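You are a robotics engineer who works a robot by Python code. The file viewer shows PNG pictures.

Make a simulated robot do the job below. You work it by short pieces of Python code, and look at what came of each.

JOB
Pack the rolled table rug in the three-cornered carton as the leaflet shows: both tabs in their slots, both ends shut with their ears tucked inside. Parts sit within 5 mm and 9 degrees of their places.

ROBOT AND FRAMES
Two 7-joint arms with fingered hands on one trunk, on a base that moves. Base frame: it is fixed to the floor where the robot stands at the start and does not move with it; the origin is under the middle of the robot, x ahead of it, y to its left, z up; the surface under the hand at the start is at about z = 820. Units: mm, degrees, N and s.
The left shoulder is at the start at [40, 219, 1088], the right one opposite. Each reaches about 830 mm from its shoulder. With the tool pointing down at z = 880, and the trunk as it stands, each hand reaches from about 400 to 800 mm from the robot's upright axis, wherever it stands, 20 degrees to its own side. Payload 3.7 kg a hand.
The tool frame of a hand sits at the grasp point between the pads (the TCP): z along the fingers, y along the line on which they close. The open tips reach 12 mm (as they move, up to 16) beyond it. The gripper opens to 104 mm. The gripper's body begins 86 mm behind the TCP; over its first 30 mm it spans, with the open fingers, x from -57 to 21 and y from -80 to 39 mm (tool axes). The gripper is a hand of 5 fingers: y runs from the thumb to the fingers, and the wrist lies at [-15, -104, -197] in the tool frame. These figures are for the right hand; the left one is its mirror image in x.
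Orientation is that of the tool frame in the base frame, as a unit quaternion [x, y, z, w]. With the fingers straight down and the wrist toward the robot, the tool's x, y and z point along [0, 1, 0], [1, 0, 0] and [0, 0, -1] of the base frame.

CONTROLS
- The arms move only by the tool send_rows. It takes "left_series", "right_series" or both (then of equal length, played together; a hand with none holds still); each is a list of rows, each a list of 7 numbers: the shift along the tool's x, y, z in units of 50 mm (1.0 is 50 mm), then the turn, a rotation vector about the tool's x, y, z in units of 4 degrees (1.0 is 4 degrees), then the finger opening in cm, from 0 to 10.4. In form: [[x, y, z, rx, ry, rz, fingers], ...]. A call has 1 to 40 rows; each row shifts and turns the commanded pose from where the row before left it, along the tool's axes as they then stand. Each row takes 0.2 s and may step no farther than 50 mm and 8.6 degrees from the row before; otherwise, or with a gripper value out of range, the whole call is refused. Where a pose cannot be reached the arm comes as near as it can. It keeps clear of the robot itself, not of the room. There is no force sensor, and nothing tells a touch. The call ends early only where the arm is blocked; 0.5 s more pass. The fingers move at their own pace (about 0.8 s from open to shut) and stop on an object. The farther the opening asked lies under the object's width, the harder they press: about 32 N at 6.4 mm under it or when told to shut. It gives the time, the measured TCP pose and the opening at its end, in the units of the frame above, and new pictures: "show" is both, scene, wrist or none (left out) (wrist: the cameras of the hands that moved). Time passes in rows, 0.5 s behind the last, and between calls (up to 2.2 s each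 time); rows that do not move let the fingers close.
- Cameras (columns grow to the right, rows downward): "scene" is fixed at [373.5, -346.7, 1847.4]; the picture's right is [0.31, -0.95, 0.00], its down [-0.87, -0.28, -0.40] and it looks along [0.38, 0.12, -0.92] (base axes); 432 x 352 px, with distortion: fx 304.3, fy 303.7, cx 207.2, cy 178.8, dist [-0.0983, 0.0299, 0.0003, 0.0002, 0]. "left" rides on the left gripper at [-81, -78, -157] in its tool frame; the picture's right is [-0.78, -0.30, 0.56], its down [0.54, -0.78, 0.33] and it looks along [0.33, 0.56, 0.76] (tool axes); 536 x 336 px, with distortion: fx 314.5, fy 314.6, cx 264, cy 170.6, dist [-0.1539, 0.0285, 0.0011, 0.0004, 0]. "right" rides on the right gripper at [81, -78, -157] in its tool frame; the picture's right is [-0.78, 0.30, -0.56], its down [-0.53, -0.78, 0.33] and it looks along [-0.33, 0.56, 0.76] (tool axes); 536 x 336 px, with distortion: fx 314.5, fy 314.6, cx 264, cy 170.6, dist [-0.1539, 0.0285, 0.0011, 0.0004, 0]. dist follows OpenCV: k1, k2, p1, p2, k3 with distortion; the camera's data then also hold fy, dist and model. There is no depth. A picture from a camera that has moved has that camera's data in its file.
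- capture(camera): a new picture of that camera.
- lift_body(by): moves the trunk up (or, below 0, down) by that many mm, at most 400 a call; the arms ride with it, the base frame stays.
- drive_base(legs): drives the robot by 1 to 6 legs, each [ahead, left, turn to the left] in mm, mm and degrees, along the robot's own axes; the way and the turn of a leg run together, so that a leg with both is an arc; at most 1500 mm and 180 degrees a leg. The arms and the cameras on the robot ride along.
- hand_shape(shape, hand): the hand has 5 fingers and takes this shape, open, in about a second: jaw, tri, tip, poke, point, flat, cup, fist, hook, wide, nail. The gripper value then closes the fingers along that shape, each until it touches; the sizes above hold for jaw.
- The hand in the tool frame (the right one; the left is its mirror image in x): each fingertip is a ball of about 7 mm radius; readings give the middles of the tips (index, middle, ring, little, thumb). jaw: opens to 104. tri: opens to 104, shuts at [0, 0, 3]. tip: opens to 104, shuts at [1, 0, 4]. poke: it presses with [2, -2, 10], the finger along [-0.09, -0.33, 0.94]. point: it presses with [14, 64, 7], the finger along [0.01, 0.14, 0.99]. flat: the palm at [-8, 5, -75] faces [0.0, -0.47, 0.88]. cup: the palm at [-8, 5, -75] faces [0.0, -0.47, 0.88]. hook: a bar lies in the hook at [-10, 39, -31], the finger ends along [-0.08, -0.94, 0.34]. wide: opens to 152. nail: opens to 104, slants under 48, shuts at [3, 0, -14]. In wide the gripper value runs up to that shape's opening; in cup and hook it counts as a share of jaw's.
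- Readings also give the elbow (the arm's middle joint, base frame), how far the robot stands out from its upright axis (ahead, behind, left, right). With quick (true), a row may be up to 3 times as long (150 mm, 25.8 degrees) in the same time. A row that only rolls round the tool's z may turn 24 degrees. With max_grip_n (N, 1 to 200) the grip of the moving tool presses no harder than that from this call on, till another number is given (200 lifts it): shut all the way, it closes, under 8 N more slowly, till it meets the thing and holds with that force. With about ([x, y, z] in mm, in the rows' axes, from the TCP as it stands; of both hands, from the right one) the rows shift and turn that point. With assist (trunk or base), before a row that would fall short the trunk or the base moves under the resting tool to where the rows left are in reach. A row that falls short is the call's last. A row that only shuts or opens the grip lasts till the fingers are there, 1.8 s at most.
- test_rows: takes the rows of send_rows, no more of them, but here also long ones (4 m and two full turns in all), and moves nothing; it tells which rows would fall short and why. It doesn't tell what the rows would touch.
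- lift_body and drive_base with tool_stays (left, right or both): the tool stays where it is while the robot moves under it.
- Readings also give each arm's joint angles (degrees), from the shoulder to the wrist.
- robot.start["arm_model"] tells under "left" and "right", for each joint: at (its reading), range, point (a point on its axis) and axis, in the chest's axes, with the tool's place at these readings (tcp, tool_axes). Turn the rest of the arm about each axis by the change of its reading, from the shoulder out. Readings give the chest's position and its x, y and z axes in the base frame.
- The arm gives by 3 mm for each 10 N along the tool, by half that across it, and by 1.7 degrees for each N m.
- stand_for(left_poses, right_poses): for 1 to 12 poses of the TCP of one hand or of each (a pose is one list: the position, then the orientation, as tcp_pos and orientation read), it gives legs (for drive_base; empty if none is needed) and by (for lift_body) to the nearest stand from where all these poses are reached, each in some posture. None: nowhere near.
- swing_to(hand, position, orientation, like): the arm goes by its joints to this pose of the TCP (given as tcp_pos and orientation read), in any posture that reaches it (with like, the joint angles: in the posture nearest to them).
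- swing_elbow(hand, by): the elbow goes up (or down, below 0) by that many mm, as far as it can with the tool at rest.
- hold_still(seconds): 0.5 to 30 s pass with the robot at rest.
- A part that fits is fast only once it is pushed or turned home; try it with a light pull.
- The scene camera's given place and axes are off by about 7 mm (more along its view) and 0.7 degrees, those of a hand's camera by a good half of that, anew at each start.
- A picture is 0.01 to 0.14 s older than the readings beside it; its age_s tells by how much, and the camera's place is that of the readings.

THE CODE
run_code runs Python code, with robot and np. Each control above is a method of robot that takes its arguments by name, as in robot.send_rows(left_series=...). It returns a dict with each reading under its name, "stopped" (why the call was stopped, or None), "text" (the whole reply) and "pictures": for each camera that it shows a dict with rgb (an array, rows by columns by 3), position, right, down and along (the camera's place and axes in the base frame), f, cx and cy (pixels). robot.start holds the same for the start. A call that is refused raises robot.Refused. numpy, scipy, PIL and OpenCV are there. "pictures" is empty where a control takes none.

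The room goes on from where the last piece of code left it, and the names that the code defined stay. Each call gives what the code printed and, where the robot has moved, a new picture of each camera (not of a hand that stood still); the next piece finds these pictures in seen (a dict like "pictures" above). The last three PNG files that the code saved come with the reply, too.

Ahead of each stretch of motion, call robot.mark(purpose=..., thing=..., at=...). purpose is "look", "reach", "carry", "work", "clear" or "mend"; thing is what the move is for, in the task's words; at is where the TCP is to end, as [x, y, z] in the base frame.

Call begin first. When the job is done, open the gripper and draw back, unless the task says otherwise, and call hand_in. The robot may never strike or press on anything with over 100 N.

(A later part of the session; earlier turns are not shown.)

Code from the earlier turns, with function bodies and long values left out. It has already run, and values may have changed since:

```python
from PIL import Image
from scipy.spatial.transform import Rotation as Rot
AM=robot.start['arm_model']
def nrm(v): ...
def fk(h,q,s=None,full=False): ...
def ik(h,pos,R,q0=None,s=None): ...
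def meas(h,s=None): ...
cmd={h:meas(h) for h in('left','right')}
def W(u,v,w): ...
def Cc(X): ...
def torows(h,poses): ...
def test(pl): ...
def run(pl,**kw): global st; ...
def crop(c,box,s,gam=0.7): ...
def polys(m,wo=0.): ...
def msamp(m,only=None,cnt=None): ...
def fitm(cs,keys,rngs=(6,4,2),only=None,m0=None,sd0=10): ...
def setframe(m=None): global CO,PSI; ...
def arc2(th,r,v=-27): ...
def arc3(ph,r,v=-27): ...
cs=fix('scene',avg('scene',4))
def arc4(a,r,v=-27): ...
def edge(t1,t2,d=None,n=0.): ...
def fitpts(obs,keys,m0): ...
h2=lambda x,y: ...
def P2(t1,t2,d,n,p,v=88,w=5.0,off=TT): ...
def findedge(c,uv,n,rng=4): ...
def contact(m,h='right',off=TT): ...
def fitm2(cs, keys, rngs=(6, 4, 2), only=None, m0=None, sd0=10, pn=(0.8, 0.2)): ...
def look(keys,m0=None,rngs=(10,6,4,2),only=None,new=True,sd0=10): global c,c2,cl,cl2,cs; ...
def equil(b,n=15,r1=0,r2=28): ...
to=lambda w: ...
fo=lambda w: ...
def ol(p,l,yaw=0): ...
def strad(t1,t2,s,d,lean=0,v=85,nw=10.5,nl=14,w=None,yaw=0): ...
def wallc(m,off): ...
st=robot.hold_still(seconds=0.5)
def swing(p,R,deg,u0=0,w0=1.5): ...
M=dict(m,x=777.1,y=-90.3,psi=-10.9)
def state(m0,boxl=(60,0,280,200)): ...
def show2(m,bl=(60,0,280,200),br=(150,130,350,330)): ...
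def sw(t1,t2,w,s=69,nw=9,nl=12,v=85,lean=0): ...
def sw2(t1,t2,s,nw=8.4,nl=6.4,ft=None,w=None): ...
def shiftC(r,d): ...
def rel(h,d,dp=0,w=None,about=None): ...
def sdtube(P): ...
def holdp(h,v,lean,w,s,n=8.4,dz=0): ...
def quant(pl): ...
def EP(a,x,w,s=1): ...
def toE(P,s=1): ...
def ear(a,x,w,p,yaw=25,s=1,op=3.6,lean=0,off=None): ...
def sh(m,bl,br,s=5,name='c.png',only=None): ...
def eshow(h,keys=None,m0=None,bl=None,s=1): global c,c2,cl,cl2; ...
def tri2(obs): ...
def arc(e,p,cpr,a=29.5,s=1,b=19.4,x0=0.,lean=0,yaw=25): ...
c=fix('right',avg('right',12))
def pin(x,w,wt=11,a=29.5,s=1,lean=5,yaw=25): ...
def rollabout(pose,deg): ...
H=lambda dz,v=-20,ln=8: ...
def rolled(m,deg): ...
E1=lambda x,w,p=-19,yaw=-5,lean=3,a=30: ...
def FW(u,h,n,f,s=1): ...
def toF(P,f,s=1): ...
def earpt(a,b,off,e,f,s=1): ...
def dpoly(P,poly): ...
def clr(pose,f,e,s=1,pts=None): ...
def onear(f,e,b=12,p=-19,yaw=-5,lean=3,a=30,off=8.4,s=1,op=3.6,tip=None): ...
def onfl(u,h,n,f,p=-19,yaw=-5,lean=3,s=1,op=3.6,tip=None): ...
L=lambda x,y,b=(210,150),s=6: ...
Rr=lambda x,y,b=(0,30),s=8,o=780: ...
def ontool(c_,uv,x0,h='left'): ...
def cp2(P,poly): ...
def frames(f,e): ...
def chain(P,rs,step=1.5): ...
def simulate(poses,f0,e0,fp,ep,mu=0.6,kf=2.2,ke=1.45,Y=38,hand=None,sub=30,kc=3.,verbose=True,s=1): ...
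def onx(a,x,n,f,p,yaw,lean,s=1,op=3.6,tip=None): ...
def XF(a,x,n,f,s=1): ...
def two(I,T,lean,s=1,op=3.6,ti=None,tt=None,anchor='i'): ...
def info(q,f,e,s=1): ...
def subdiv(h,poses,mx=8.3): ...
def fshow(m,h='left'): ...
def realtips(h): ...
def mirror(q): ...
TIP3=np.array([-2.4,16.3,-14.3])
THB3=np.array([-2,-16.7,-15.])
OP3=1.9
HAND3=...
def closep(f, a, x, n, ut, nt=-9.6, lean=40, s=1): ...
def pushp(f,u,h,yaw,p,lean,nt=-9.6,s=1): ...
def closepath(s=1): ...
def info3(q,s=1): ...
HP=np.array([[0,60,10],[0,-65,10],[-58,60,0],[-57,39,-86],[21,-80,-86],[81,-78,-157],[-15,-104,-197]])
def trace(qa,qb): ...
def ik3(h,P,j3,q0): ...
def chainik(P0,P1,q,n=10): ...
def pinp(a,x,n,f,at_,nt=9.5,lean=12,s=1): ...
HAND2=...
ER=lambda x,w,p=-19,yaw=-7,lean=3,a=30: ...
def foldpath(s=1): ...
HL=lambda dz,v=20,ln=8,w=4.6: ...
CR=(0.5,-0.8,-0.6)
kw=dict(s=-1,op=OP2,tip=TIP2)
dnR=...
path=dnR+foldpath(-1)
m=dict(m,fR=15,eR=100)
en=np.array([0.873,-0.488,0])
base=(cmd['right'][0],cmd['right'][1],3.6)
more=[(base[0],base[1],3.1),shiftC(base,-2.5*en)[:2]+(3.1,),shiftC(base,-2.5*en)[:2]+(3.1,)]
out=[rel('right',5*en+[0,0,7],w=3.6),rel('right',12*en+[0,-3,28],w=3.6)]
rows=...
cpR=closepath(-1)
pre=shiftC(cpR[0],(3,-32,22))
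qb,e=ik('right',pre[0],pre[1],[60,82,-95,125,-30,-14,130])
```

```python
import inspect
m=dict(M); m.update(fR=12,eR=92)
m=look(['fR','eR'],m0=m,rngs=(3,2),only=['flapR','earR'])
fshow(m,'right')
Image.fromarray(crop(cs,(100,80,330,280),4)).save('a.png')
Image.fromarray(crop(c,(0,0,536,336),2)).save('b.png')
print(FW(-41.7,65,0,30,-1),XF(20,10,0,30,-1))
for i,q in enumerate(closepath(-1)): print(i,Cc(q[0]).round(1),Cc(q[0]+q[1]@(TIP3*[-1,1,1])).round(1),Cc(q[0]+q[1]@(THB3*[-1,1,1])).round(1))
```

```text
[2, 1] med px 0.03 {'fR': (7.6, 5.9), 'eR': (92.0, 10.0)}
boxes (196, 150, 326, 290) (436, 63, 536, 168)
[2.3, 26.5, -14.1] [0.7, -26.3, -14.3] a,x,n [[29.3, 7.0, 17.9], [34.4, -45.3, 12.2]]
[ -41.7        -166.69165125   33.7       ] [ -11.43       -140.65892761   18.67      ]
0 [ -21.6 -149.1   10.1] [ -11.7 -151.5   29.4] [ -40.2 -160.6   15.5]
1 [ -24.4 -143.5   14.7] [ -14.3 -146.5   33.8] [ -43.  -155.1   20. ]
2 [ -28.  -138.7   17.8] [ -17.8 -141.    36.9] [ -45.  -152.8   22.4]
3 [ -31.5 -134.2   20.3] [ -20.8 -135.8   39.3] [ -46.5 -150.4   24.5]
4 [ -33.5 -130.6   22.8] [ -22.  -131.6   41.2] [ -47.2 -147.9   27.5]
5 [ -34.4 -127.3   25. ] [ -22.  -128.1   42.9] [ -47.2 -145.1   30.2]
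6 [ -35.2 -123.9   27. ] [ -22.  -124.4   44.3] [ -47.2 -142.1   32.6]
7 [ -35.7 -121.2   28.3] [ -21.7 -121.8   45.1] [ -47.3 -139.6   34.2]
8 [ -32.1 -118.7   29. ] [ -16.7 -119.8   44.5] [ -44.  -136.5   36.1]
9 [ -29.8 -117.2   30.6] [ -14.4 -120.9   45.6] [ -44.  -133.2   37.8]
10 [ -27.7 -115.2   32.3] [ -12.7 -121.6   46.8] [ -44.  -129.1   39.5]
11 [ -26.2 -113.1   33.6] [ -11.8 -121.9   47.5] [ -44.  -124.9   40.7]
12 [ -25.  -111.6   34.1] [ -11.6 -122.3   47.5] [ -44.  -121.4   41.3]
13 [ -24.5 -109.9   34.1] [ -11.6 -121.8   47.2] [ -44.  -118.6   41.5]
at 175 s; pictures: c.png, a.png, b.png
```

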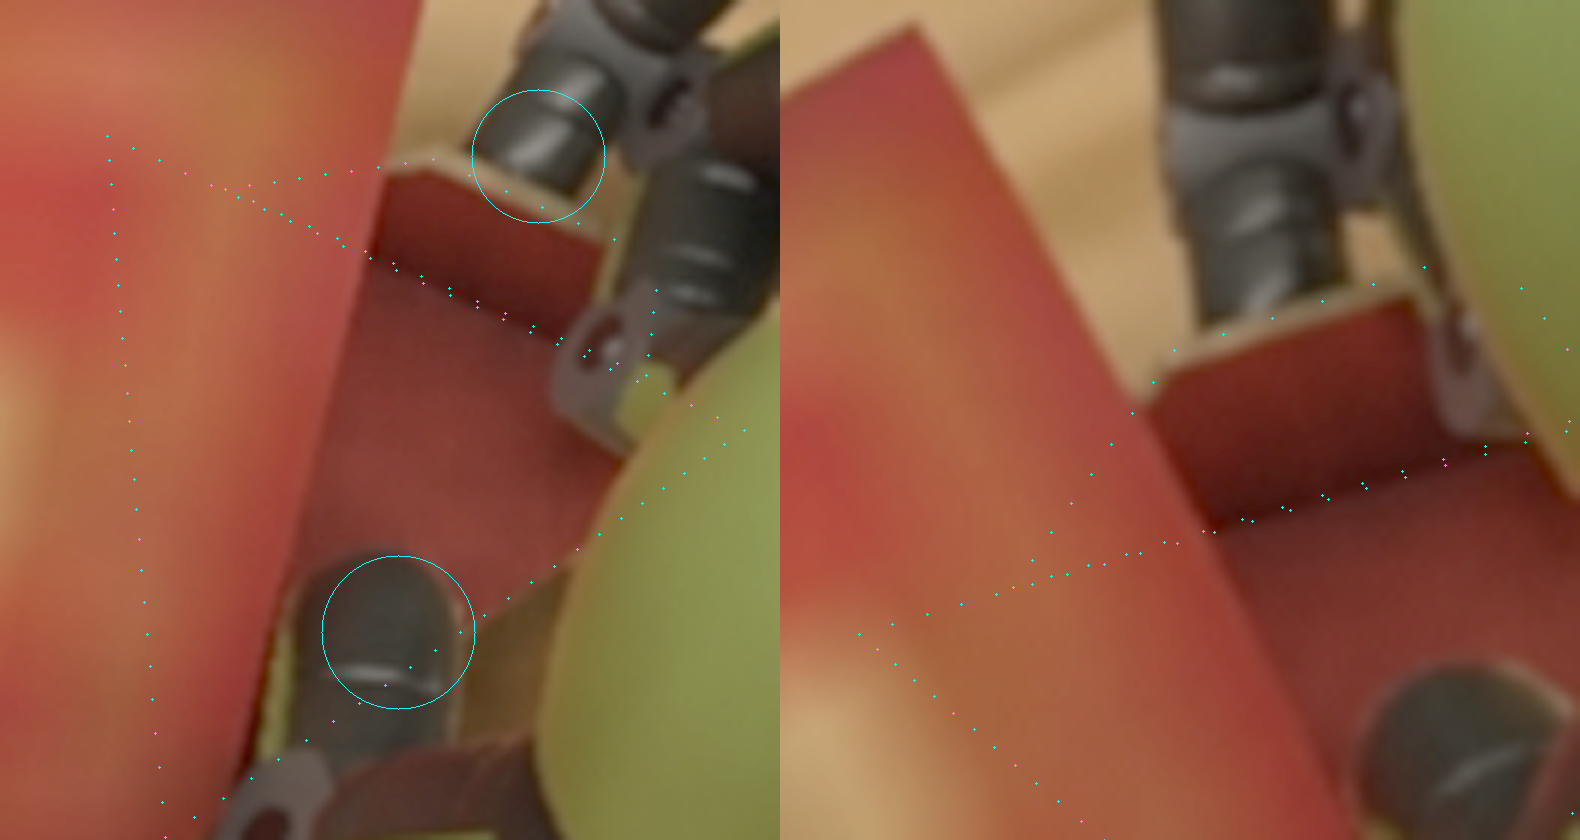

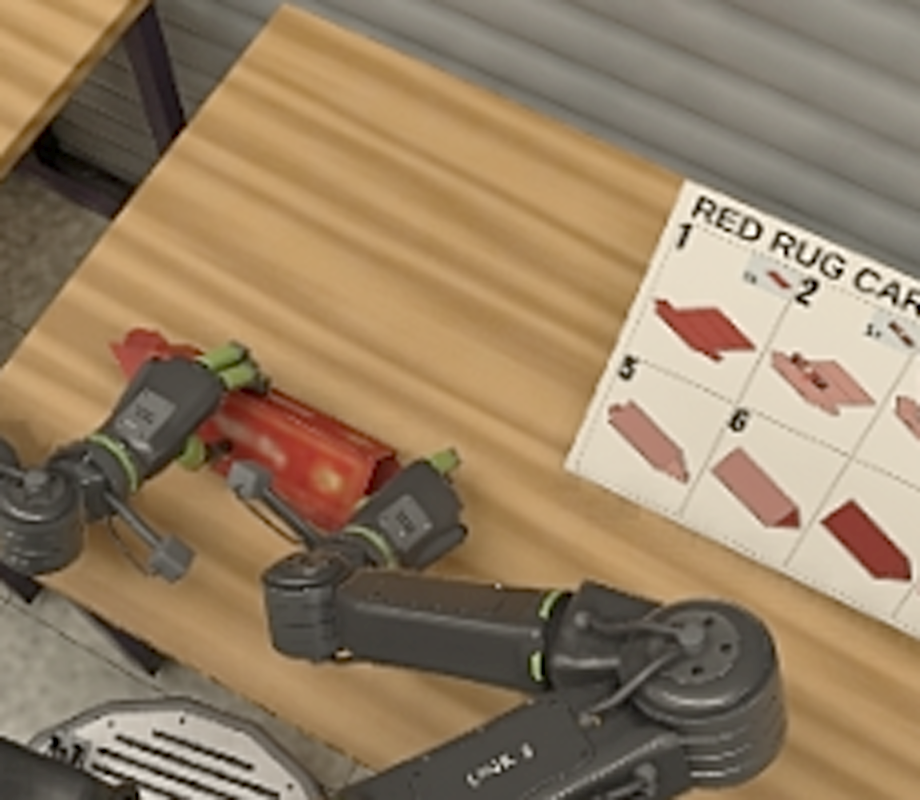

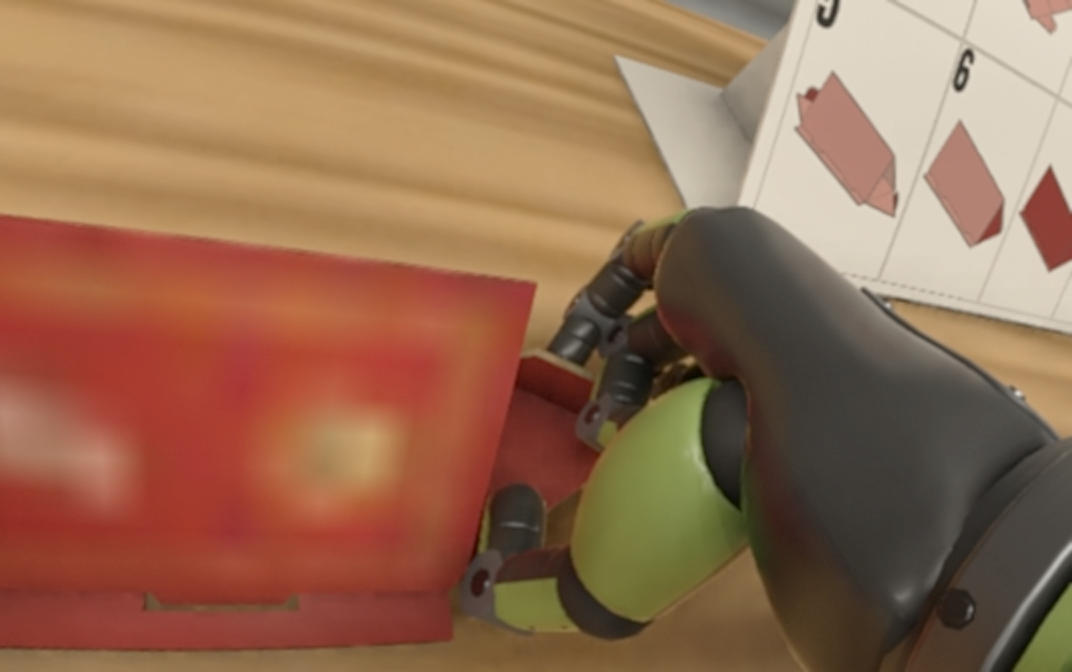

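```python
flip=(W(-40,-190,65),ol(16,34,15),OP3)
P=subdiv('right',more+out+[flip]); print(len(P)); test({'right':P})
qa=np.array([102,94,-122,128,-103,13,-142.]); qa,e=ik('right',flip[0],flip[1],qa); print(qa.round(),e)
pre=shiftC(closepath(-1)[0],(3,-40,35))
qb,e=ik('right',pre[0],pre[1],np.array([61,88,-91,124,-35,-8,139.])); print(qb.round(),e,Cc(pre[0]))
trace(qa,qb); print(HP, AM['right']['range'])
```

```text
11
every row is in reach
right fingertips at the last pose, as now bent (base frame): [[729.0, -276.0, 903.0], [694.0, -306.0, 915.0], [693.0, -324.0, 912.0], [694.0, -337.0, 912.0], [677.0, -280.0, 890.0]]
[ 102.   94. -122.  128. -103.   13. -142.] 9.56551929875742e-05
[ 62.  90. -90. 125. -28.  -6. 133.] 0.007621717652232937 [ -18.60616138 -189.09904656   45.097196  ]
0.0 tcp [ -40. -190.   65.] min w 39.0 max u 37.0 cam [-154. -242.  212.] elbow [-358. -533.  264.]
0.1 tcp [ -39. -174.   86.] min w 32.0 max u 20.0 cam [-111. -263.  242.] elbow [-357. -533.  266.]
0.2 tcp [ -28. -170.  107.] min w 27.0 max u 24.0 cam [ -69. -302.  241.] elbow [-355. -532.  267.]
0.3 tcp [ -10. -177.  119.] min w 38.0 max u 25.0 cam [ -43. -344.  209.] elbow [-353. -532.  268.]
0.4 tcp [   7. -191.  118.] min w 59.0 max u 23.0 cam [ -43. -373.  157.] elbow [-350. -532.  269.]
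0.5 tcp [  19. -207.  105.] min w 56.0 max u 36.0 cam [ -68. -379.  102.] elbow [-348. -531.  269.]
0.6 tcp [  21. -218.   83.] min w 54.0 max u 47.0 cam [-109. -359.   64.] elbow [-346. -531.  269.]
0.7 tcp [  13. -220.   61.] min w 56.0 max u 30.0 cam [-152. -321.   56.] elbow [-344. -530.  269.]
0.8 tcp [  -0. -214.   45.] min w 15.0 max u 51.0 cam [-179. -278.   79.] elbow [-342. -530.  268.]
0.9 tcp [ -13. -201.   40.] min w -3.0 max u 62.0 cam [-181. -246.  123.] elbow [-340. -530.  267.]
1.0 tcp [ -19. -189.   45.] min w 9.0 max u 60.0 cam [-157. -238.  171.] elbow [-338. -529.  266.]
[[   0   60   10]
 [   0  -65   10]
 [ -58   60    0]
 [ -57   39  -86]
 [  21  -80  -86]
 [  81  -78 -157]
 [ -15 -104 -197]] [[-66.0, 170.0], [-23.0, 147.0], [-147.0, 147.0], [2.0, 144.0], [-164.0, 164.0], [-115.0, 115.0], [-172.0, 172.0]]
at 175 s; pictures: scene
```

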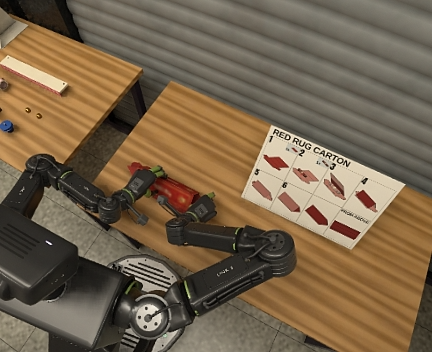

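```python
flip=(W(-40,-190,88),ol(16,34,15),OP3)
qa,e=ik('right',flip[0],flip[1],qa); print(qa.round(),e)
pre=shiftC(closepath(-1)[0],(0,-40,58))
qb,e=ik('right',pre[0],pre[1],qb); print(qb.round(),e,Cc(pre[0]))
trace(qa,qb)
P=subdiv('right',more+out+[flip])
# open while leaving, close to the working gap only once clear of the ear
print([p[2] for p in P]); 
n0=len(more)+len(out); P=[(p[0],p[1],(3.6 if n0<=i<n0+2 else p[2])) for i,p in enumerate(P)]; print([p[2] for p in P],[Cc(p[0]).round(0).tolist() for p in P])
r=robot.test_rows(right_series=torows('right',P)); print(r['text'])
```

```text
[ 104.   95. -119.  129.  -98.   18. -145.] 0.0014033583126867478
[ 50.  92. -75. 127.   2.  -6. 105.] 0.036518401361763424 [ -21.60616138 -189.09904656   68.097196  ]
0.0 tcp [ -40. -190.   88.] min w 62.0 max u 37.0 cam [-154. -242.  235.] elbow [-365. -534.  263.]
0.1 tcp [ -43. -172.  111.] min w 57.0 max u 17.0 cam [-113. -264.  265.] elbow [-364. -534.  266.]
0.2 tcp [ -34. -165.  134.] min w 55.0 max u 18.0 cam [ -72. -302.  265.] elbow [-363. -534.  268.]
0.3 tcp [ -17. -171.  149.] min w 68.0 max u 19.0 cam [ -45. -342.  234.] elbow [-361. -533.  270.]
0.4 tcp [   1. -184.  150.] min w 89.0 max u 17.0 cam [ -43. -370.  181.] elbow [-359. -533.  272.]
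0.5 tcp [  14. -200.  138.] min w 91.0 max u 31.0 cam [ -67. -375.  126.] elbow [-357. -533.  273.]
0.6 tcp [  18. -211.  117.] min w 88.0 max u 44.0 cam [-108. -355.   88.] elbow [-355. -533.  275.]
0.7 tcp [  11. -215.   94.] min w 80.0 max u 30.0 cam [-152. -318.   80.] elbow [-353. -532.  275.]
0.8 tcp [  -1. -210.   76.] min w 43.0 max u 48.0 cam [-180. -276.  103.] elbow [-351. -532.  276.]
0.9 tcp [ -14. -200.   67.] min w 23.0 max u 60.0 cam [-184. -246.  147.] elbow [-349. -531.  276.]
1.0 tcp [ -22. -189.   68.] min w 32.0 max u 56.0 cam [-160. -238.  194.] elbow [-347. -531.  275.]
[3.1, 3.1, 3.1, 3.6, 3.6, 1.9, 1.9, 1.9, 1.9, 1.9, 1.9]
[3.1, 3.1, 3.1, 3.6, 3.6, 3.6, 3.6, 1.9, 1.9, 1.9, 1.9] [[-40.0, -137.0, 4.0], [-42.0, -136.0, 4.0], [-42.0, -136.0, 4.0], [-36.0, -140.0, 11.0], [-30.0, -146.0, 32.0], [-31.0, -154.0, 41.0], [-33.0, -161.0, 50.0], [-35.0, -168.0, 60.0], [-37.0, -175.0, 69.0], [-38.0, -183.0, 79.0], [-40.0, -190.0, 88.0]]
every row is in reach
right fingertips at the last pose, as now bent (base frame): [[729.0, -276.0, 926.0], [694.0, -306.0, 938.0], [694.0, -324.0, 935.0], [694.0, -337.0, 935.0], [678.0, -280.0, 913.0]]
at 175 s; pictures: scene
```

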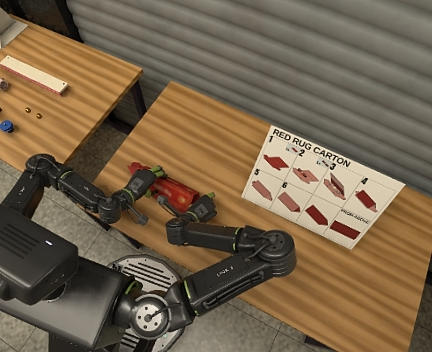

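```python
robot.mark(purpose='work',thing='right ear',at=[float(x) for x in more[-1][0]])
r=run({'right':P})
m=dict(M); m.update(fR=34,eR=72)
m=look(['fR','eR'],m0=m,rngs=(8,5,3,2),only=['flapR','earR'])
fshow(m,'right')
```

```text
t 178.6 stopped None
right C [ -39.  -188.8   86.7] err [ 1.   1.2 -1.3] rot [ 0.1  0.  -0.4] w 18.7 q [ 102.   96. -117.  130. -102.   18. -141.]
[6, 14] med px 0.42 {'fR': (23.2, 1.9), 'eR': (78.9, 1.9)}
boxes (196, 150, 326, 290) (436, 66, 536, 171)
[2.6, 17.3, -13.9] [2.0, -17.1, -14.7] a,x,n [[96.1, 37.1, 62.6], [115.9, 11.7, 50.5]]
at 179 s; pictures: scene, right, a.png, b.png, c.png
```

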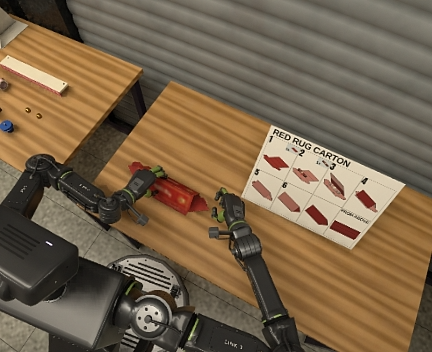

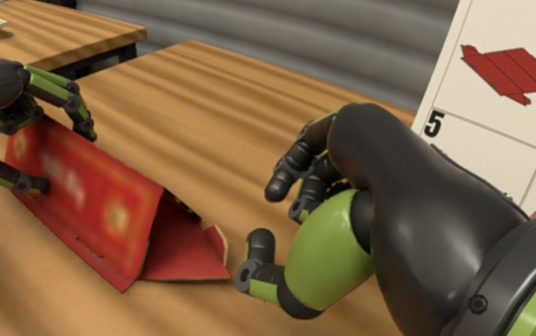

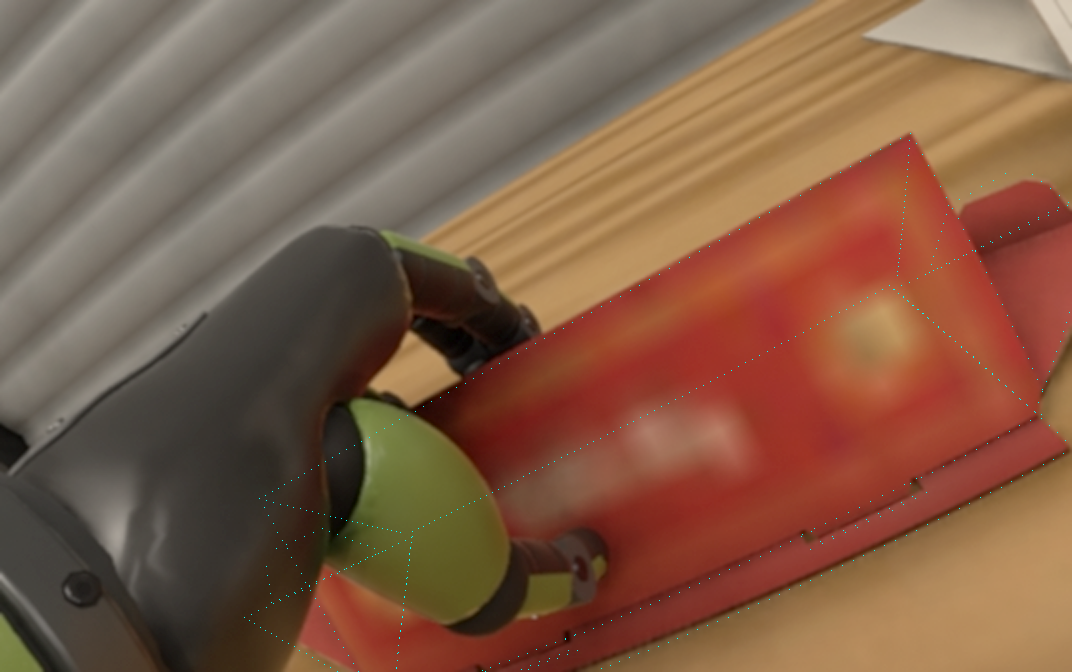

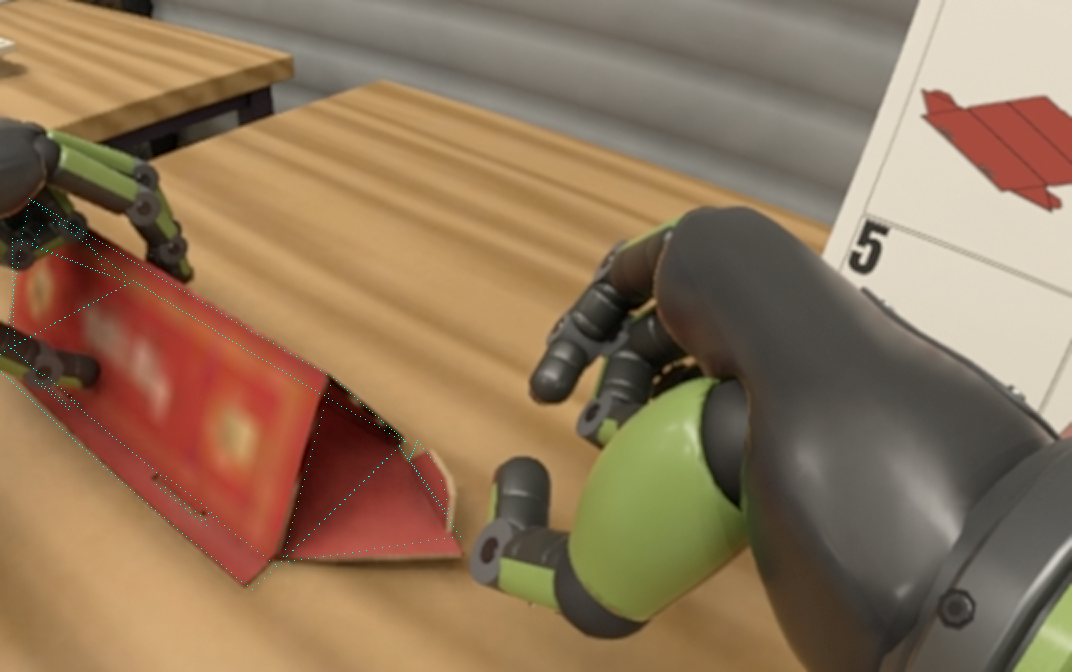

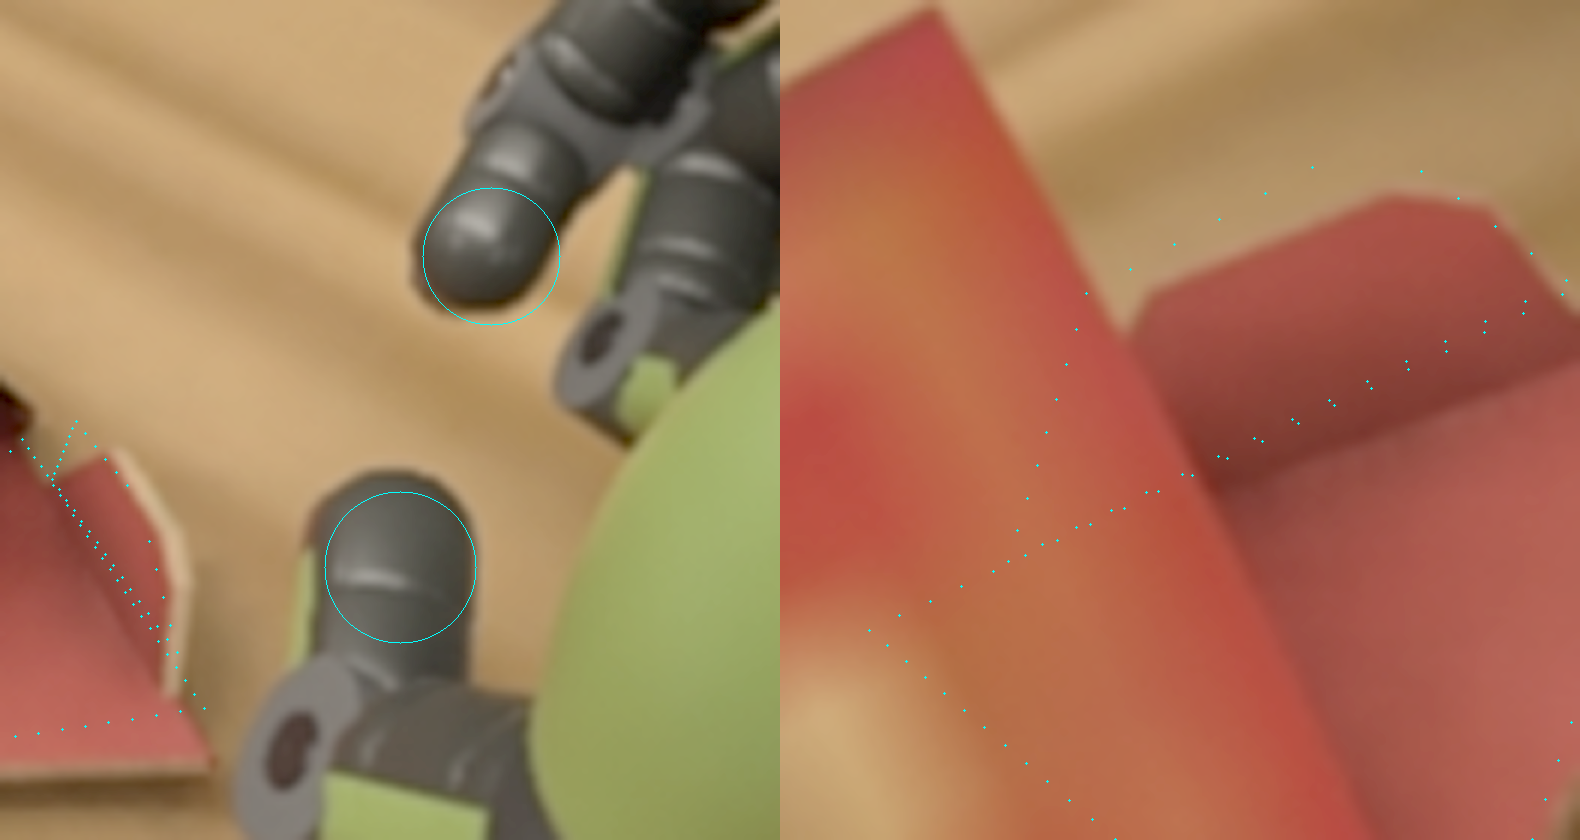

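```python
m=dict(M); m.update(fR=16,eR=72)
m=look(['x','y','psi','fR','eR'],m0=m,rngs=(5,3,2),new=False,sd0=10)
fshow(m,'right')
Image.fromarray(crop(c,(110,160,260,310),7,0.45)).save('a.png')
```

```text
[92, 143] med px 0.43 {'x': (777.3, 0.7), 'y': (-94.5, 0.8), 'psi': (-11.2, 0.2), 'fR': (17.1, 0.5), 'eR': (77.4, 1.1)}
boxes (196, 150, 326, 290) (436, 66, 536, 171)
[2.6, 17.3, -13.9] [2.0, -17.1, -14.7] a,x,n [[89.7, 33.5, 74.5], [110.6, 8.7, 63.0]]
at 179 s; pictures: b.png, c.png, a.png
```

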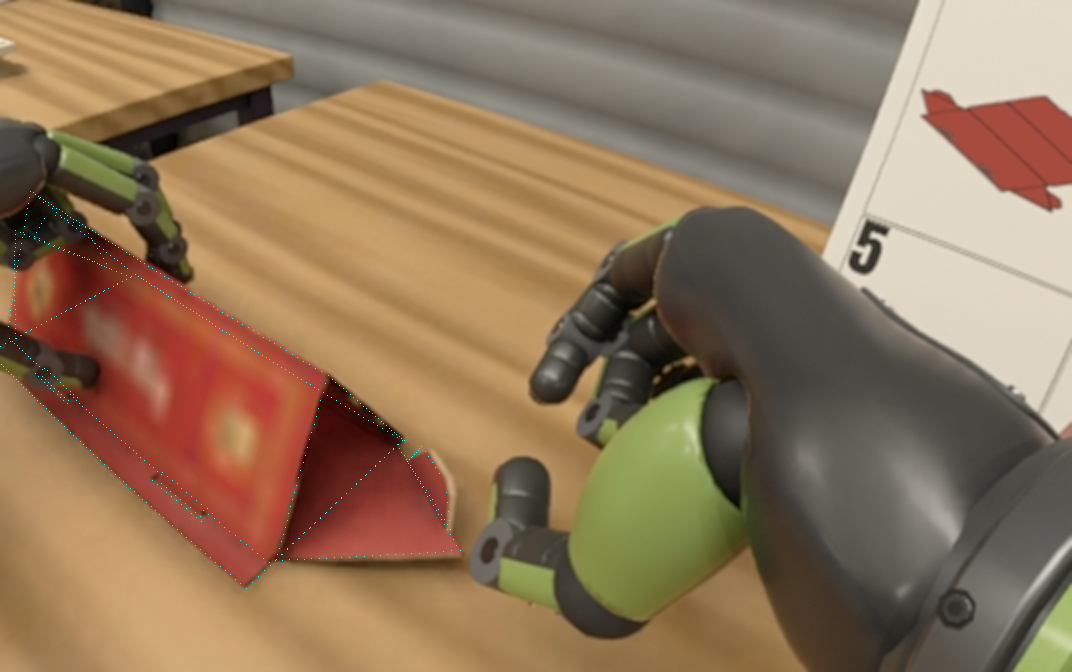

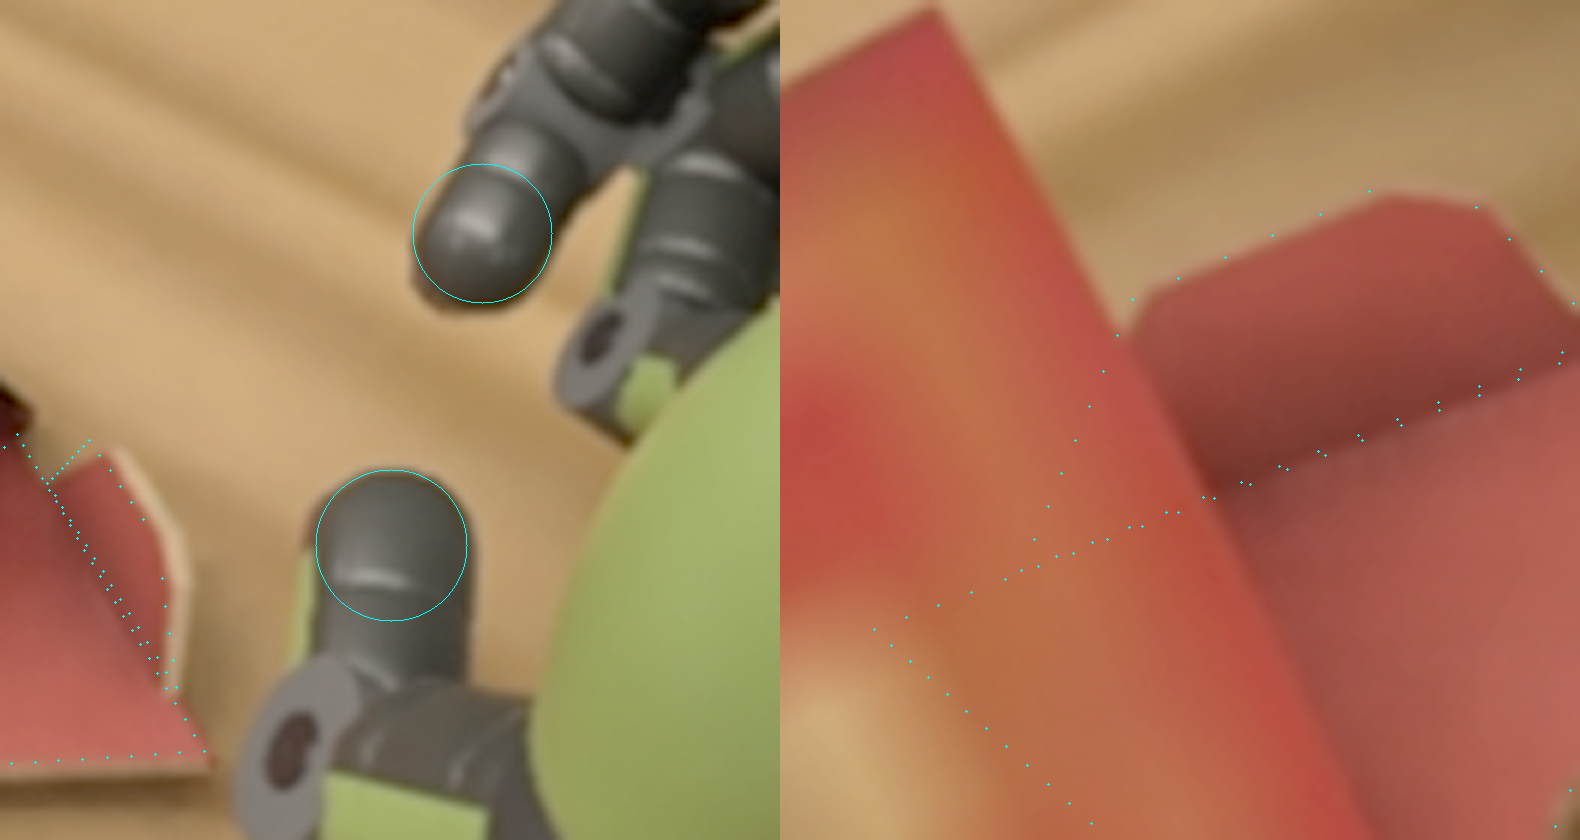

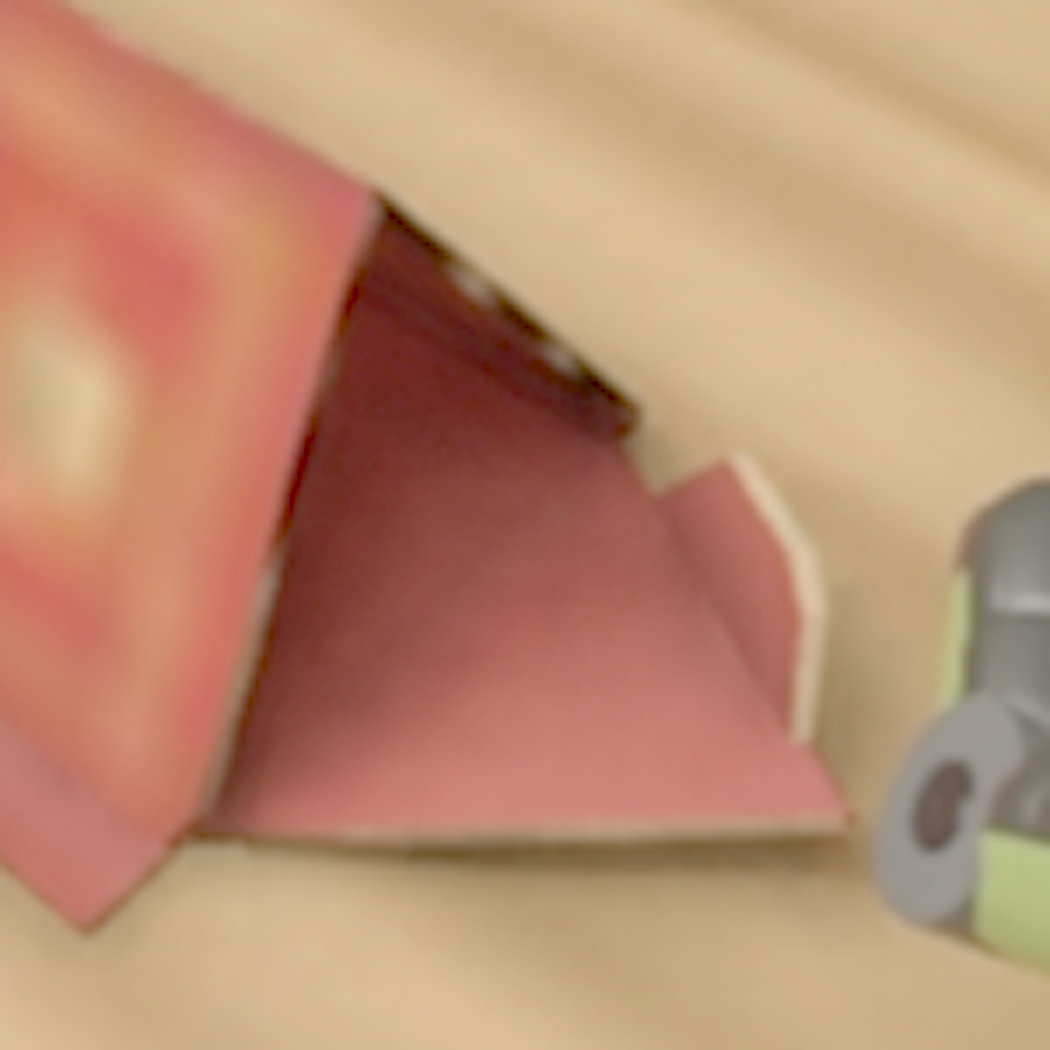

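```python
def pose2(I,T,lean,s,anchor='t'):
    # I,T: wanted index and thumb centres in C (left-side coordinates); mirrored for s=-1
    I=np.array(I,float);T=np.array(T,float)
    y=nrm(I-T); d=nrm(TIP3-THB3)
    return I,T
q=closep(31,33,17,3,50,nt=-13,lean=30,s=1)
print(Cc(q[0]+q[1]@TIP3),XF(33,17,3,31,1),Cc(q[0]+q[1]@THB3))
for s_ in (1,-1):
  q2=two(XF(33,17,3,31,s_),Cc(closep(31,33,17,3,50,nt=-13,lean=30,s=s_)[0]+closep(31,33,17,3,50,nt=-13,lean=30,s=s_)[1]@(THB3*[s_,1,1])),30,s=s_,op=OP3,ti=TIP3,tt=THB3)
  q=closep(31,33,17,3,50,nt=-13,lean=30,s=s_)
  print(s_,(q2[0]-q[0]).round(2),np.degrees(Rot.from_matrix(q2[1]@q[1].T).magnitude()))
for q in closepath(-1): print(info3(q,-1))
```

```text
[-11.663      151.46038646  29.37146942] [-11.663      151.46038646  29.37146942] [-40.21460532 160.58567516  15.54450519]
1 [ 0.14  0.16 -0.08] 1.4235208352842739
-1 [ 0.08 -0.2  -0.08] 1.4235208352843496
yaw 16 pitch 25 idx [ -12. -151.   29.] th [ -40. -161.   16.] tube gap {'idx': 31, 'th': 47, 'mid': 58, 'ring': 75} table gap {'idx': 22, 'th': 3, 'mid': 34, 'ring': 31} cam [-160. -198.  136.]
None
yaw 15 pitch 25 idx [ -14. -146.   34.] th [ -43. -155.   20.] tube gap {'idx': 26, 'th': 41, 'mid': 53, 'ring': 70} table gap {'idx': 27, 'th': 7, 'mid': 37, 'ring': 34} cam [-161. -196.  140.]
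None
yaw 22 pitch 27 idx [ -18. -141.   37.] th [ -45. -153.   22.] tube gap {'idx': 20, 'th': 38, 'mid': 49, 'ring': 65} table gap {'idx': 30, 'th': 9, 'mid': 39, 'ring': 35} cam [-158. -214.  139.]
None
yaw 28 pitch 27 idx [ -21. -136.   39.] th [ -47. -150.   25.] tube gap {'idx': 15, 'th': 34, 'mid': 44, 'ring': 59} table gap {'idx': 32, 'th': 10, 'mid': 40, 'ring': 36} cam [-150. -228.  140.]
None
yaw 31 pitch 25 idx [ -22. -132.   41.] th [ -47. -148.   27.] tube gap {'idx': 11, 'th': 31, 'mid': 40, 'ring': 55} table gap {'idx': 34, 'th': 14, 'mid': 42, 'ring': 37} cam [-140. -234.  147.]
None
yaw 33 pitch 23 idx [ -22. -128.   43.] th [ -47. -145.   30.] tube gap {'idx': 7, 'th': 28, 'mid': 36, 'ring': 52} table gap {'idx': 36, 'th': 17, 'mid': 44, 'ring': 38} cam [-131. -235.  153.]
None
yaw 34 pitch 21 idx [ -22. -124.   44.] th [ -47. -142.   33.] tube gap {'idx': 4, 'th': 25, 'mid': 33, 'ring': 48} table gap {'idx': 37, 'th': 21, 'mid': 44, 'ring': 38} cam [-122. -236.  158.]
None
yaw 33 pitch 20 idx [ -22. -122.   45.] th [ -47. -140.   34.] tube gap {'idx': 1, 'th': 22, 'mid': 31, 'ring': 46} table gap {'idx': 38, 'th': 23, 'mid': 44, 'ring': 38} cam [-116. -235.  162.]
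None
yaw 30 pitch 15 idx [ -17. -120.   44.] th [ -44. -136.   36.] tube gap {'idx': 1, 'th': 21, 'mid': 31, 'ring': 45} table gap {'idx': 37, 'th': 26, 'mid': 44, 'ring': 36} cam [-106. -227.  170.]
None
yaw 21 pitch 14 idx [ -14. -121.   46.] th [ -44. -133.   38.] tube gap {'idx': 4, 'th': 18, 'mid': 32, 'ring': 47} table gap {'idx': 38, 'th': 28, 'mid': 44, 'ring': 36} cam [-115. -217.  172.]
None
yaw 12 pitch 13 idx [ -13. -122.   47.] th [ -44. -129.   39.] tube gap {'idx': 6, 'th': 13, 'mid': 32, 'ring': 47} table gap {'idx': 40, 'th': 30, 'mid': 44, 'ring': 36} cam [-124. -205.  174.]
None
yaw 4 pitch 12 idx [ -12. -122.   47.] th [ -44. -125.   41.] tube gap {'idx': 7, 'th': 8, 'mid': 31, 'ring': 46} table gap {'idx': 40, 'th': 32, 'mid': 44, 'ring': 35} cam [-130. -194.  174.]
None
yaw -3 pitch 11 idx [ -12. -122.   48.] th [ -44. -121.   41.] tube gap {'idx': 7, 'th': 3, 'mid': 31, 'ring': 45} table gap {'idx': 40, 'th': 33, 'mid': 44, 'ring': 35} cam [-136. -183.  175.]
None
yaw -7 pitch 10 idx [ -12. -122.   47.] th [ -44. -119.   42.] tube gap {'idx': 7, 'th': 0, 'mid': 29, 'ring': 44} table gap {'idx': 40, 'th': 33, 'mid': 43, 'ring': 34} cam [-138. -176.  176.]
None
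at 179 s; pictures: none, as the robot has not moved
```

```python
def tI(f,h,nt,u,wI,yaw,lean,s=1):
    # thumb under the flap at (u,h,nt); index at height wI, in direction yaw (deg, toward the tube)
    T=FW(u,h,nt,f,1); L=np.linalg.norm(TIP3-THB3); dz=wI-T[2]; r=np.sqrt(L*L-dz*dz)
    I=T+[r*np.cos(np.radians(yaw)),-r*np.sin(np.radians(yaw)),dz]
    q=two(I,T,lean,s=1,op=OP3,ti=TIP3,tt=THB3)
    return q if s>0 else mirror(q)
def startpath(s=1):
    return [tI(17,78,-11.5,-43,18.5,12,24,s),tI(17,63,-9.6,-42.5,17,12,24,s),tI(21,58,-9.6,-42,20,13,26,s),tI(27,53.5,-9.6,-42,25,14,28,s),tI(32,49.5,-9.6,-42.5,30.5,15,31,s)]
cp=startpath(-1)+closepath(-1)[1:]
for q in cp[:7]: info3(q,-1)
log=simulate(cp,17,76,17,76,hand=HAND3,s=-1)
```

```text
yaw 12 pitch 11 idx [ -11. -182.   18.] th [ -43. -189.   13.] tube gap {'idx': 61, 'th': 73, 'mid': 85, 'ring': 102} table gap {'idx': 11, 'th': 4, 'mid': 28, 'ring': 28} cam [-134. -194.  160.]
yaw 12 pitch 13 idx [ -11. -167.   17.] th [ -42. -174.   10.] tube gap {'idx': 46, 'th': 59, 'mid': 70, 'ring': 87} table gap {'idx': 10, 'th': 1, 'mid': 26, 'ring': 26} cam [-139. -180.  155.]
yaw 13 pitch 13 idx [ -11. -161.   20.] th [ -42. -169.   13.] tube gap {'idx': 40, 'th': 54, 'mid': 65, 'ring': 82} table gap {'idx': 13, 'th': 4, 'mid': 29, 'ring': 27} cam [-139. -182.  156.]
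yaw 14 pitch 15 idx [ -11. -155.   25.] th [ -42. -163.   17.] tube gap {'idx': 34, 'th': 49, 'mid': 60, 'ring': 77} table gap {'idx': 18, 'th': 8, 'mid': 32, 'ring': 30} cam [-142. -185.  157.]
yaw 15 pitch 21 idx [ -13. -149.   30.] th [ -42. -158.   19.] tube gap {'idx': 29, 'th': 44, 'mid': 56, 'ring': 73} table gap {'idx': 23, 'th': 8, 'mid': 35, 'ring': 32} cam [-152. -193.  149.]
yaw 15 pitch 25 idx [ -14. -146.   34.] th [ -43. -155.   20.] tube gap {'idx': 26, 'th': 41, 'mid': 53, 'ring': 70} table gap {'idx': 27, 'th': 7, 'mid': 37, 'ring': 34} cam [-161. -196.  140.]
yaw 22 pitch 27 idx [ -18. -141.   37.] th [ -45. -153.   22.] tube gap {'idx': 20, 'th': 38, 'mid': 49, 'ring': 65} table gap {'idx': 30, 'th': 9, 'mid': 39, 'ring': 35} cam [-158. -214.  139.]
0 f 17 e 76 rest 17 76 A: dv 21.9 D -1.0  
1 f 17 e 76 rest 17 76 A: dv 21.9 D -1.0  th-flap:0 th-ear:5
2 f 21 e 76 rest 17 76 A: dv 20.2 D -0.3  th-flap:0.2N([-45.0, 60.0], 'slip') th-ear:3
3 f 26 e 76 rest 17 76 A: dv 17.2 D 0.8  th-flap:0.4N([-42.0, 54.0], 'slip') th-ear:2
4 f 31 e 76 rest 17 76 A: dv 14.5 D 1.5  th-flap:0.7N([-42.0, 50.0], 'slip') th-ear:4
5 f 34 e 76 rest 17 76 A: dv 12.9 D 1.9  idx-ear:4 th-flap:0.9N([-43.0, 48.0], 'slip') th-ear:5
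6 f 38 e 79 rest 17 76 A: dv 10.1 D 1.7  idx-ear:0.4N([33.0, 11.0], '') th-flap:1.0N([-45.0, 46.0], '')
7 f 42 e 94 rest 17 76 A: dv 5.4 D -2.6  idx-flap:5 idx-ear:2.7N([33.0, 11.0], '') th-flap:0.3N([-47.0, 45.0], '')
8 f 47 e 100 rest 17 76 A: dv 2.1 D -4.1  idx-flap:5 idx-ear:3.4N([33.0, 11.0], '') th-flap:0.7N([-47.0, 45.0], '')
9 f 52 e 100 rest 17 76 A: dv -0.7 D -3.9  idx-flap:5 idx-ear:3.4N([33.0, 11.0], '') th-flap:1.1N([-47.0, 44.0], '')
10 f 57 e 100 rest 19 76 A: dv -3.6 D -3.9  idx-flap:5 idx-ear:3.3N([33.0, 11.0], '') th-flap:1.4N([-47.0, 44.0], '')
11 f 60 e 99 rest 22 76 A: dv -5.8 D -3.6  idx-flap:5 idx-ear:3.4N([33.0, 11.0], '') th-flap:1.8N([-47.0, 43.0], '')
12 f 65 e 95 rest 27 76 A: dv -8.5 D -2.4 ('in', np.float64(1.4)) idx-ear:2 th-flap:2.2N([-44.0, 43.0], 'slip')
13 f 70 e 94 rest 32 76 A: dv -11.5 D -2.4 ('in', np.float64(1.3)) idx-ear:5 th-flap:2.2N([-44.0, 42.0], 'slip')
14 f 76 e 92 rest 38 76 A: dv -14.9 D -2.4 ('in', np.float64(0.0)) th-flap:2.1N([-44.0, 42.0], 'slip')
15 f 82 e 90 rest 44 76 A: dv -18.3 D -2.5 ('in', np.float64(0.3)) th-flap:2.1N([-44.0, 41.0], 'slip')
16 f 87 e 88 rest 49 76 A: dv -21.0 D -2.5 ('in', np.float64(0.3)) th-flap:2.2N([-44.0, 41.0], 'slip')
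17 f 91 e 87 rest 53 76 A: dv -23.0 D -2.5 ('in', np.float64(0.3)) th-flap:2.2N([-44.0, 40.0], 'slip')
at 179 s; pictures: none, as the robot has not moved
```

```python
pre=shiftC(cp[0],(0,-8,52))
qa=np.array(st['right_joint angles'],float)
qq=np.array([61,88,-91,124,-35,-8,139.])
qb,e=ik('right',pre[0],pre[1],qq); print('pre',qb.round(),round(e,2),Cc(pre[0]).round())
trace(qa,qb)
qq=qb
for q in [shiftC(cp[0],(0,-4,25))]+cp:
    qq,e=ik('right',q[0],q[1],qq); print(qq.round(),round(e,2))
print('branch A')
qq=qa
for q in [pre]+cp:
    qq,e=ik('right',q[0],q[1],qq); print(qq.round(),round(e,2))
```

```text
pre [ 72.  88. -87. 130.  51. -30.  65.] 0.02 [ -25. -189.   54.]
0.0 tcp [ -41. -189.   87.] min w 61.0 max u 35.0 cam [-156. -240.  234.] elbow [-365. -534.  264.]
0.1 tcp [ -43. -161.  126.] min w 73.0 max u 17.0 cam [-118. -261.  273.] elbow [-361. -534.  266.]
0.2 tcp [ -31. -151.  166.] min w 87.0 max u 24.0 cam [ -77. -300.  281.] elbow [-357. -533.  268.]
0.3 tcp [  -7. -159.  194.] min w 107.0 max u 33.0 cam [ -47. -338.  253.] elbow [-353. -533.  269.]
0.4 tcp [  20. -179.  203.] min w 130.0 max u 44.0 cam [ -41. -362.  202.] elbow [-349. -532.  270.]
0.5 tcp [  41. -201.  191.] min w 148.0 max u 52.0 cam [ -60. -360.  148.] elbow [-345. -531.  270.]
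0.6 tcp [  51. -219.  163.] min w 111.0 max u 64.0 cam [ -97. -333.  111.] elbow [-341. -530.  270.]
0.7 tcp [  46. -227.  127.] min w 105.0 max u 71.0 cam [-135. -290.  105.] elbow [-337. -529.  270.]
0.8 tcp [  28. -222.   93.] min w 63.0 max u 86.0 cam [-160. -245.  129.] elbow [-333. -528.  269.]
0.9 tcp [   3. -208.   68.] min w 32.0 max u 80.0 cam [-160. -213.  172.] elbow [-329. -527.  268.]
1.0 tcp [ -25. -189.   54.] min w 33.0 max u 48.0 cam [-134. -202.  212.] elbow [-325. -526.  266.]
[ 68.  86. -89. 129.  42. -28.  72.] 0.0
[ 64.  84. -90. 127.  32. -26.  79.] 0.0
[ 61.  81. -88. 128.  24. -28.  86.] 0.0
[ 61.  81. -88. 127.  24. -24.  86.] 0.0
[ 59.  81. -87. 127.  20. -21.  89.] 0.0
[ 47.  82. -78. 126.  -2. -15. 107.] 0.01
[ 36.  81. -68. 126. -23. -14. 123.] 0.01
[ 21.  79. -51. 121. -26.  -1. 123.] 0.01
[ 21.  78. -48. 117. -25.  10. 122.] 0.0
[ 28.  77. -53. 114. -29.  16. 128.] 0.0
[ 32.  76. -56. 112. -32.  20. 134.] 0.0
[ 35.  75. -58. 110. -34.  24. 138.] 0.0
[ 37.  74. -59. 110. -35.  25. 141.] 0.0
[ 42.  74. -64. 110. -41.  23. 153.] 0.0
[ 45.  77. -70. 116. -44.  12. 162.] 0.0
[ 63.  79. -93. 121. -35.  -3. 159.] 0.02
[ 65.  79. -97. 125. -28. -14. 155.] 0.0
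[ 64.  78. -98. 129. -24. -24. 154.] 0.0
[ 64.  77. -99. 130. -23. -30. 155.] 0.0
branch A
[ 100.   88. -116.  130. -129.   29. -113.] 0.01
[  89.   83. -116.  127. -152.   24.  -95.] 0.01
[  81.   81. -110.  128. -161.   26.  -87.] 0.01
[  78.   81. -106.  127. -161.   23.  -87.] 0.0
[  62.   81.  -90.  127. -161.   21.  -90.] 0.02
[  15.   78.  -43.  126. -161.   16.  -98.] 0.03
[  -0.   74.  -26.  126. -161.   14. -105.] 0.01
[  17.   79.  -46.  121. -158.    1. -105.] 0.01
[  51.   80.  -82.  117. -161.   -9.  -99.] 0.02
[  78.   78. -110.  114. -161.  -15.  -95.] 0.01
[  89.   76. -122.  112. -161.  -18.  -91.] 0.0
[  96.   74. -129.  110. -161.  -21.  -87.] 0.0
[  98.   73. -131.  110. -161.  -22.  -84.] 0.0
[ 102.   71. -135.  110. -161.  -19.  -78.] 0.0
[  91.   76. -123.  116. -153.  -10.  -84.] 0.0
[  52.   79.  -81.  121. -161.    2.  -76.] 0.02
[  18.   75.  -45.  125. -161.   13.  -78.] 0.02
[   2.   68.  -27.  129. -161.   23.  -81.] 0.01
[  -3.   62.  -20.  130. -161.   29.  -84.] 0.0
at 179 s; pictures: none, as the robot has not moved
```

```python
P=subdiv('right',[shiftC(cp[0],(0,-4,25))]+cp); print(len(P))
r=robot.test_rows(right_series=torows('right',P)); print(r['text']); print({k:v for k,v in r.items() if k not in('text','pictures')})
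qq=qa
for q in [pre]+cp:
    qq,e=ik('right',q[0],q[1],qq); print(qq.round(),Cc(fk('right',qq,full=True)[2][3]).round())
```

```text
22
every row is in reach
right fingertips at the last pose, as now bent (base frame): [[746.0, -209.0, 867.0], [715.0, -235.0, 873.0], [708.0, -249.0, 864.0], [704.0, -261.0, 858.0], [713.0, -200.0, 860.0]]
{'stopped': None, 'every row is in reach': '', 'right fingertips at the last pose, as now bent (base frame)': [[746.0, -209.0, 867.0], [715.0, -235.0, 873.0], [708.0, -249.0, 864.0], [704.0, -261.0, 858.0], [713.0, -200.0, 860.0]]}
[ 100.   88. -116.  130. -129.   29. -113.] [-324. -526.  272.]
[  89.   83. -116.  127. -152.   24.  -95.] [-300. -518.  265.]
[  81.   81. -110.  128. -161.   26.  -87.] [-290. -514.  258.]
[  78.   81. -106.  127. -161.   23.  -87.] [-291. -514.  255.]
[  62.   81.  -90.  127. -161.   21.  -90.] [-297. -516.  244.]
[  15.   78.  -43.  126. -161.   16.  -98.] [-322. -517.  205.]
[  -0.   74.  -26.  126. -161.   14. -105.] [-340. -514.  178.]
[  17.   79.  -46.  121. -158.    1. -105.] [-321. -517.  206.]
[  51.   80.  -82.  117. -161.   -9.  -99.] [-298. -514.  231.]
[  78.   78. -110.  114. -161.  -15.  -95.] [-279. -509.  252.]
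[  89.   76. -122.  112. -161.  -18.  -91.] [-267. -504.  263.]
[  96.   74. -129.  110. -161.  -21.  -87.] [-255. -498.  274.]
[  98.   73. -131.  110. -161.  -22.  -84.] [-250. -495.  277.]
[ 102.   71. -135.  110. -161.  -19.  -78.] [-244. -492.  285.]
[  91.   76. -123.  116. -153.  -10.  -84.] [-264. -503.  267.]
[  52.   79.  -81.  121. -161.    2.  -76.] [-291. -511.  228.]
[  18.   75.  -45.  125. -161.   13.  -78.] [-315. -511.  189.]
[   2.   68.  -27.  129. -161.   23.  -81.] [-337. -501.  146.]
[  -3.   62.  -20.  130. -161.   29.  -84.] [-351. -490.  118.]
at 179 s; pictures: scene
```

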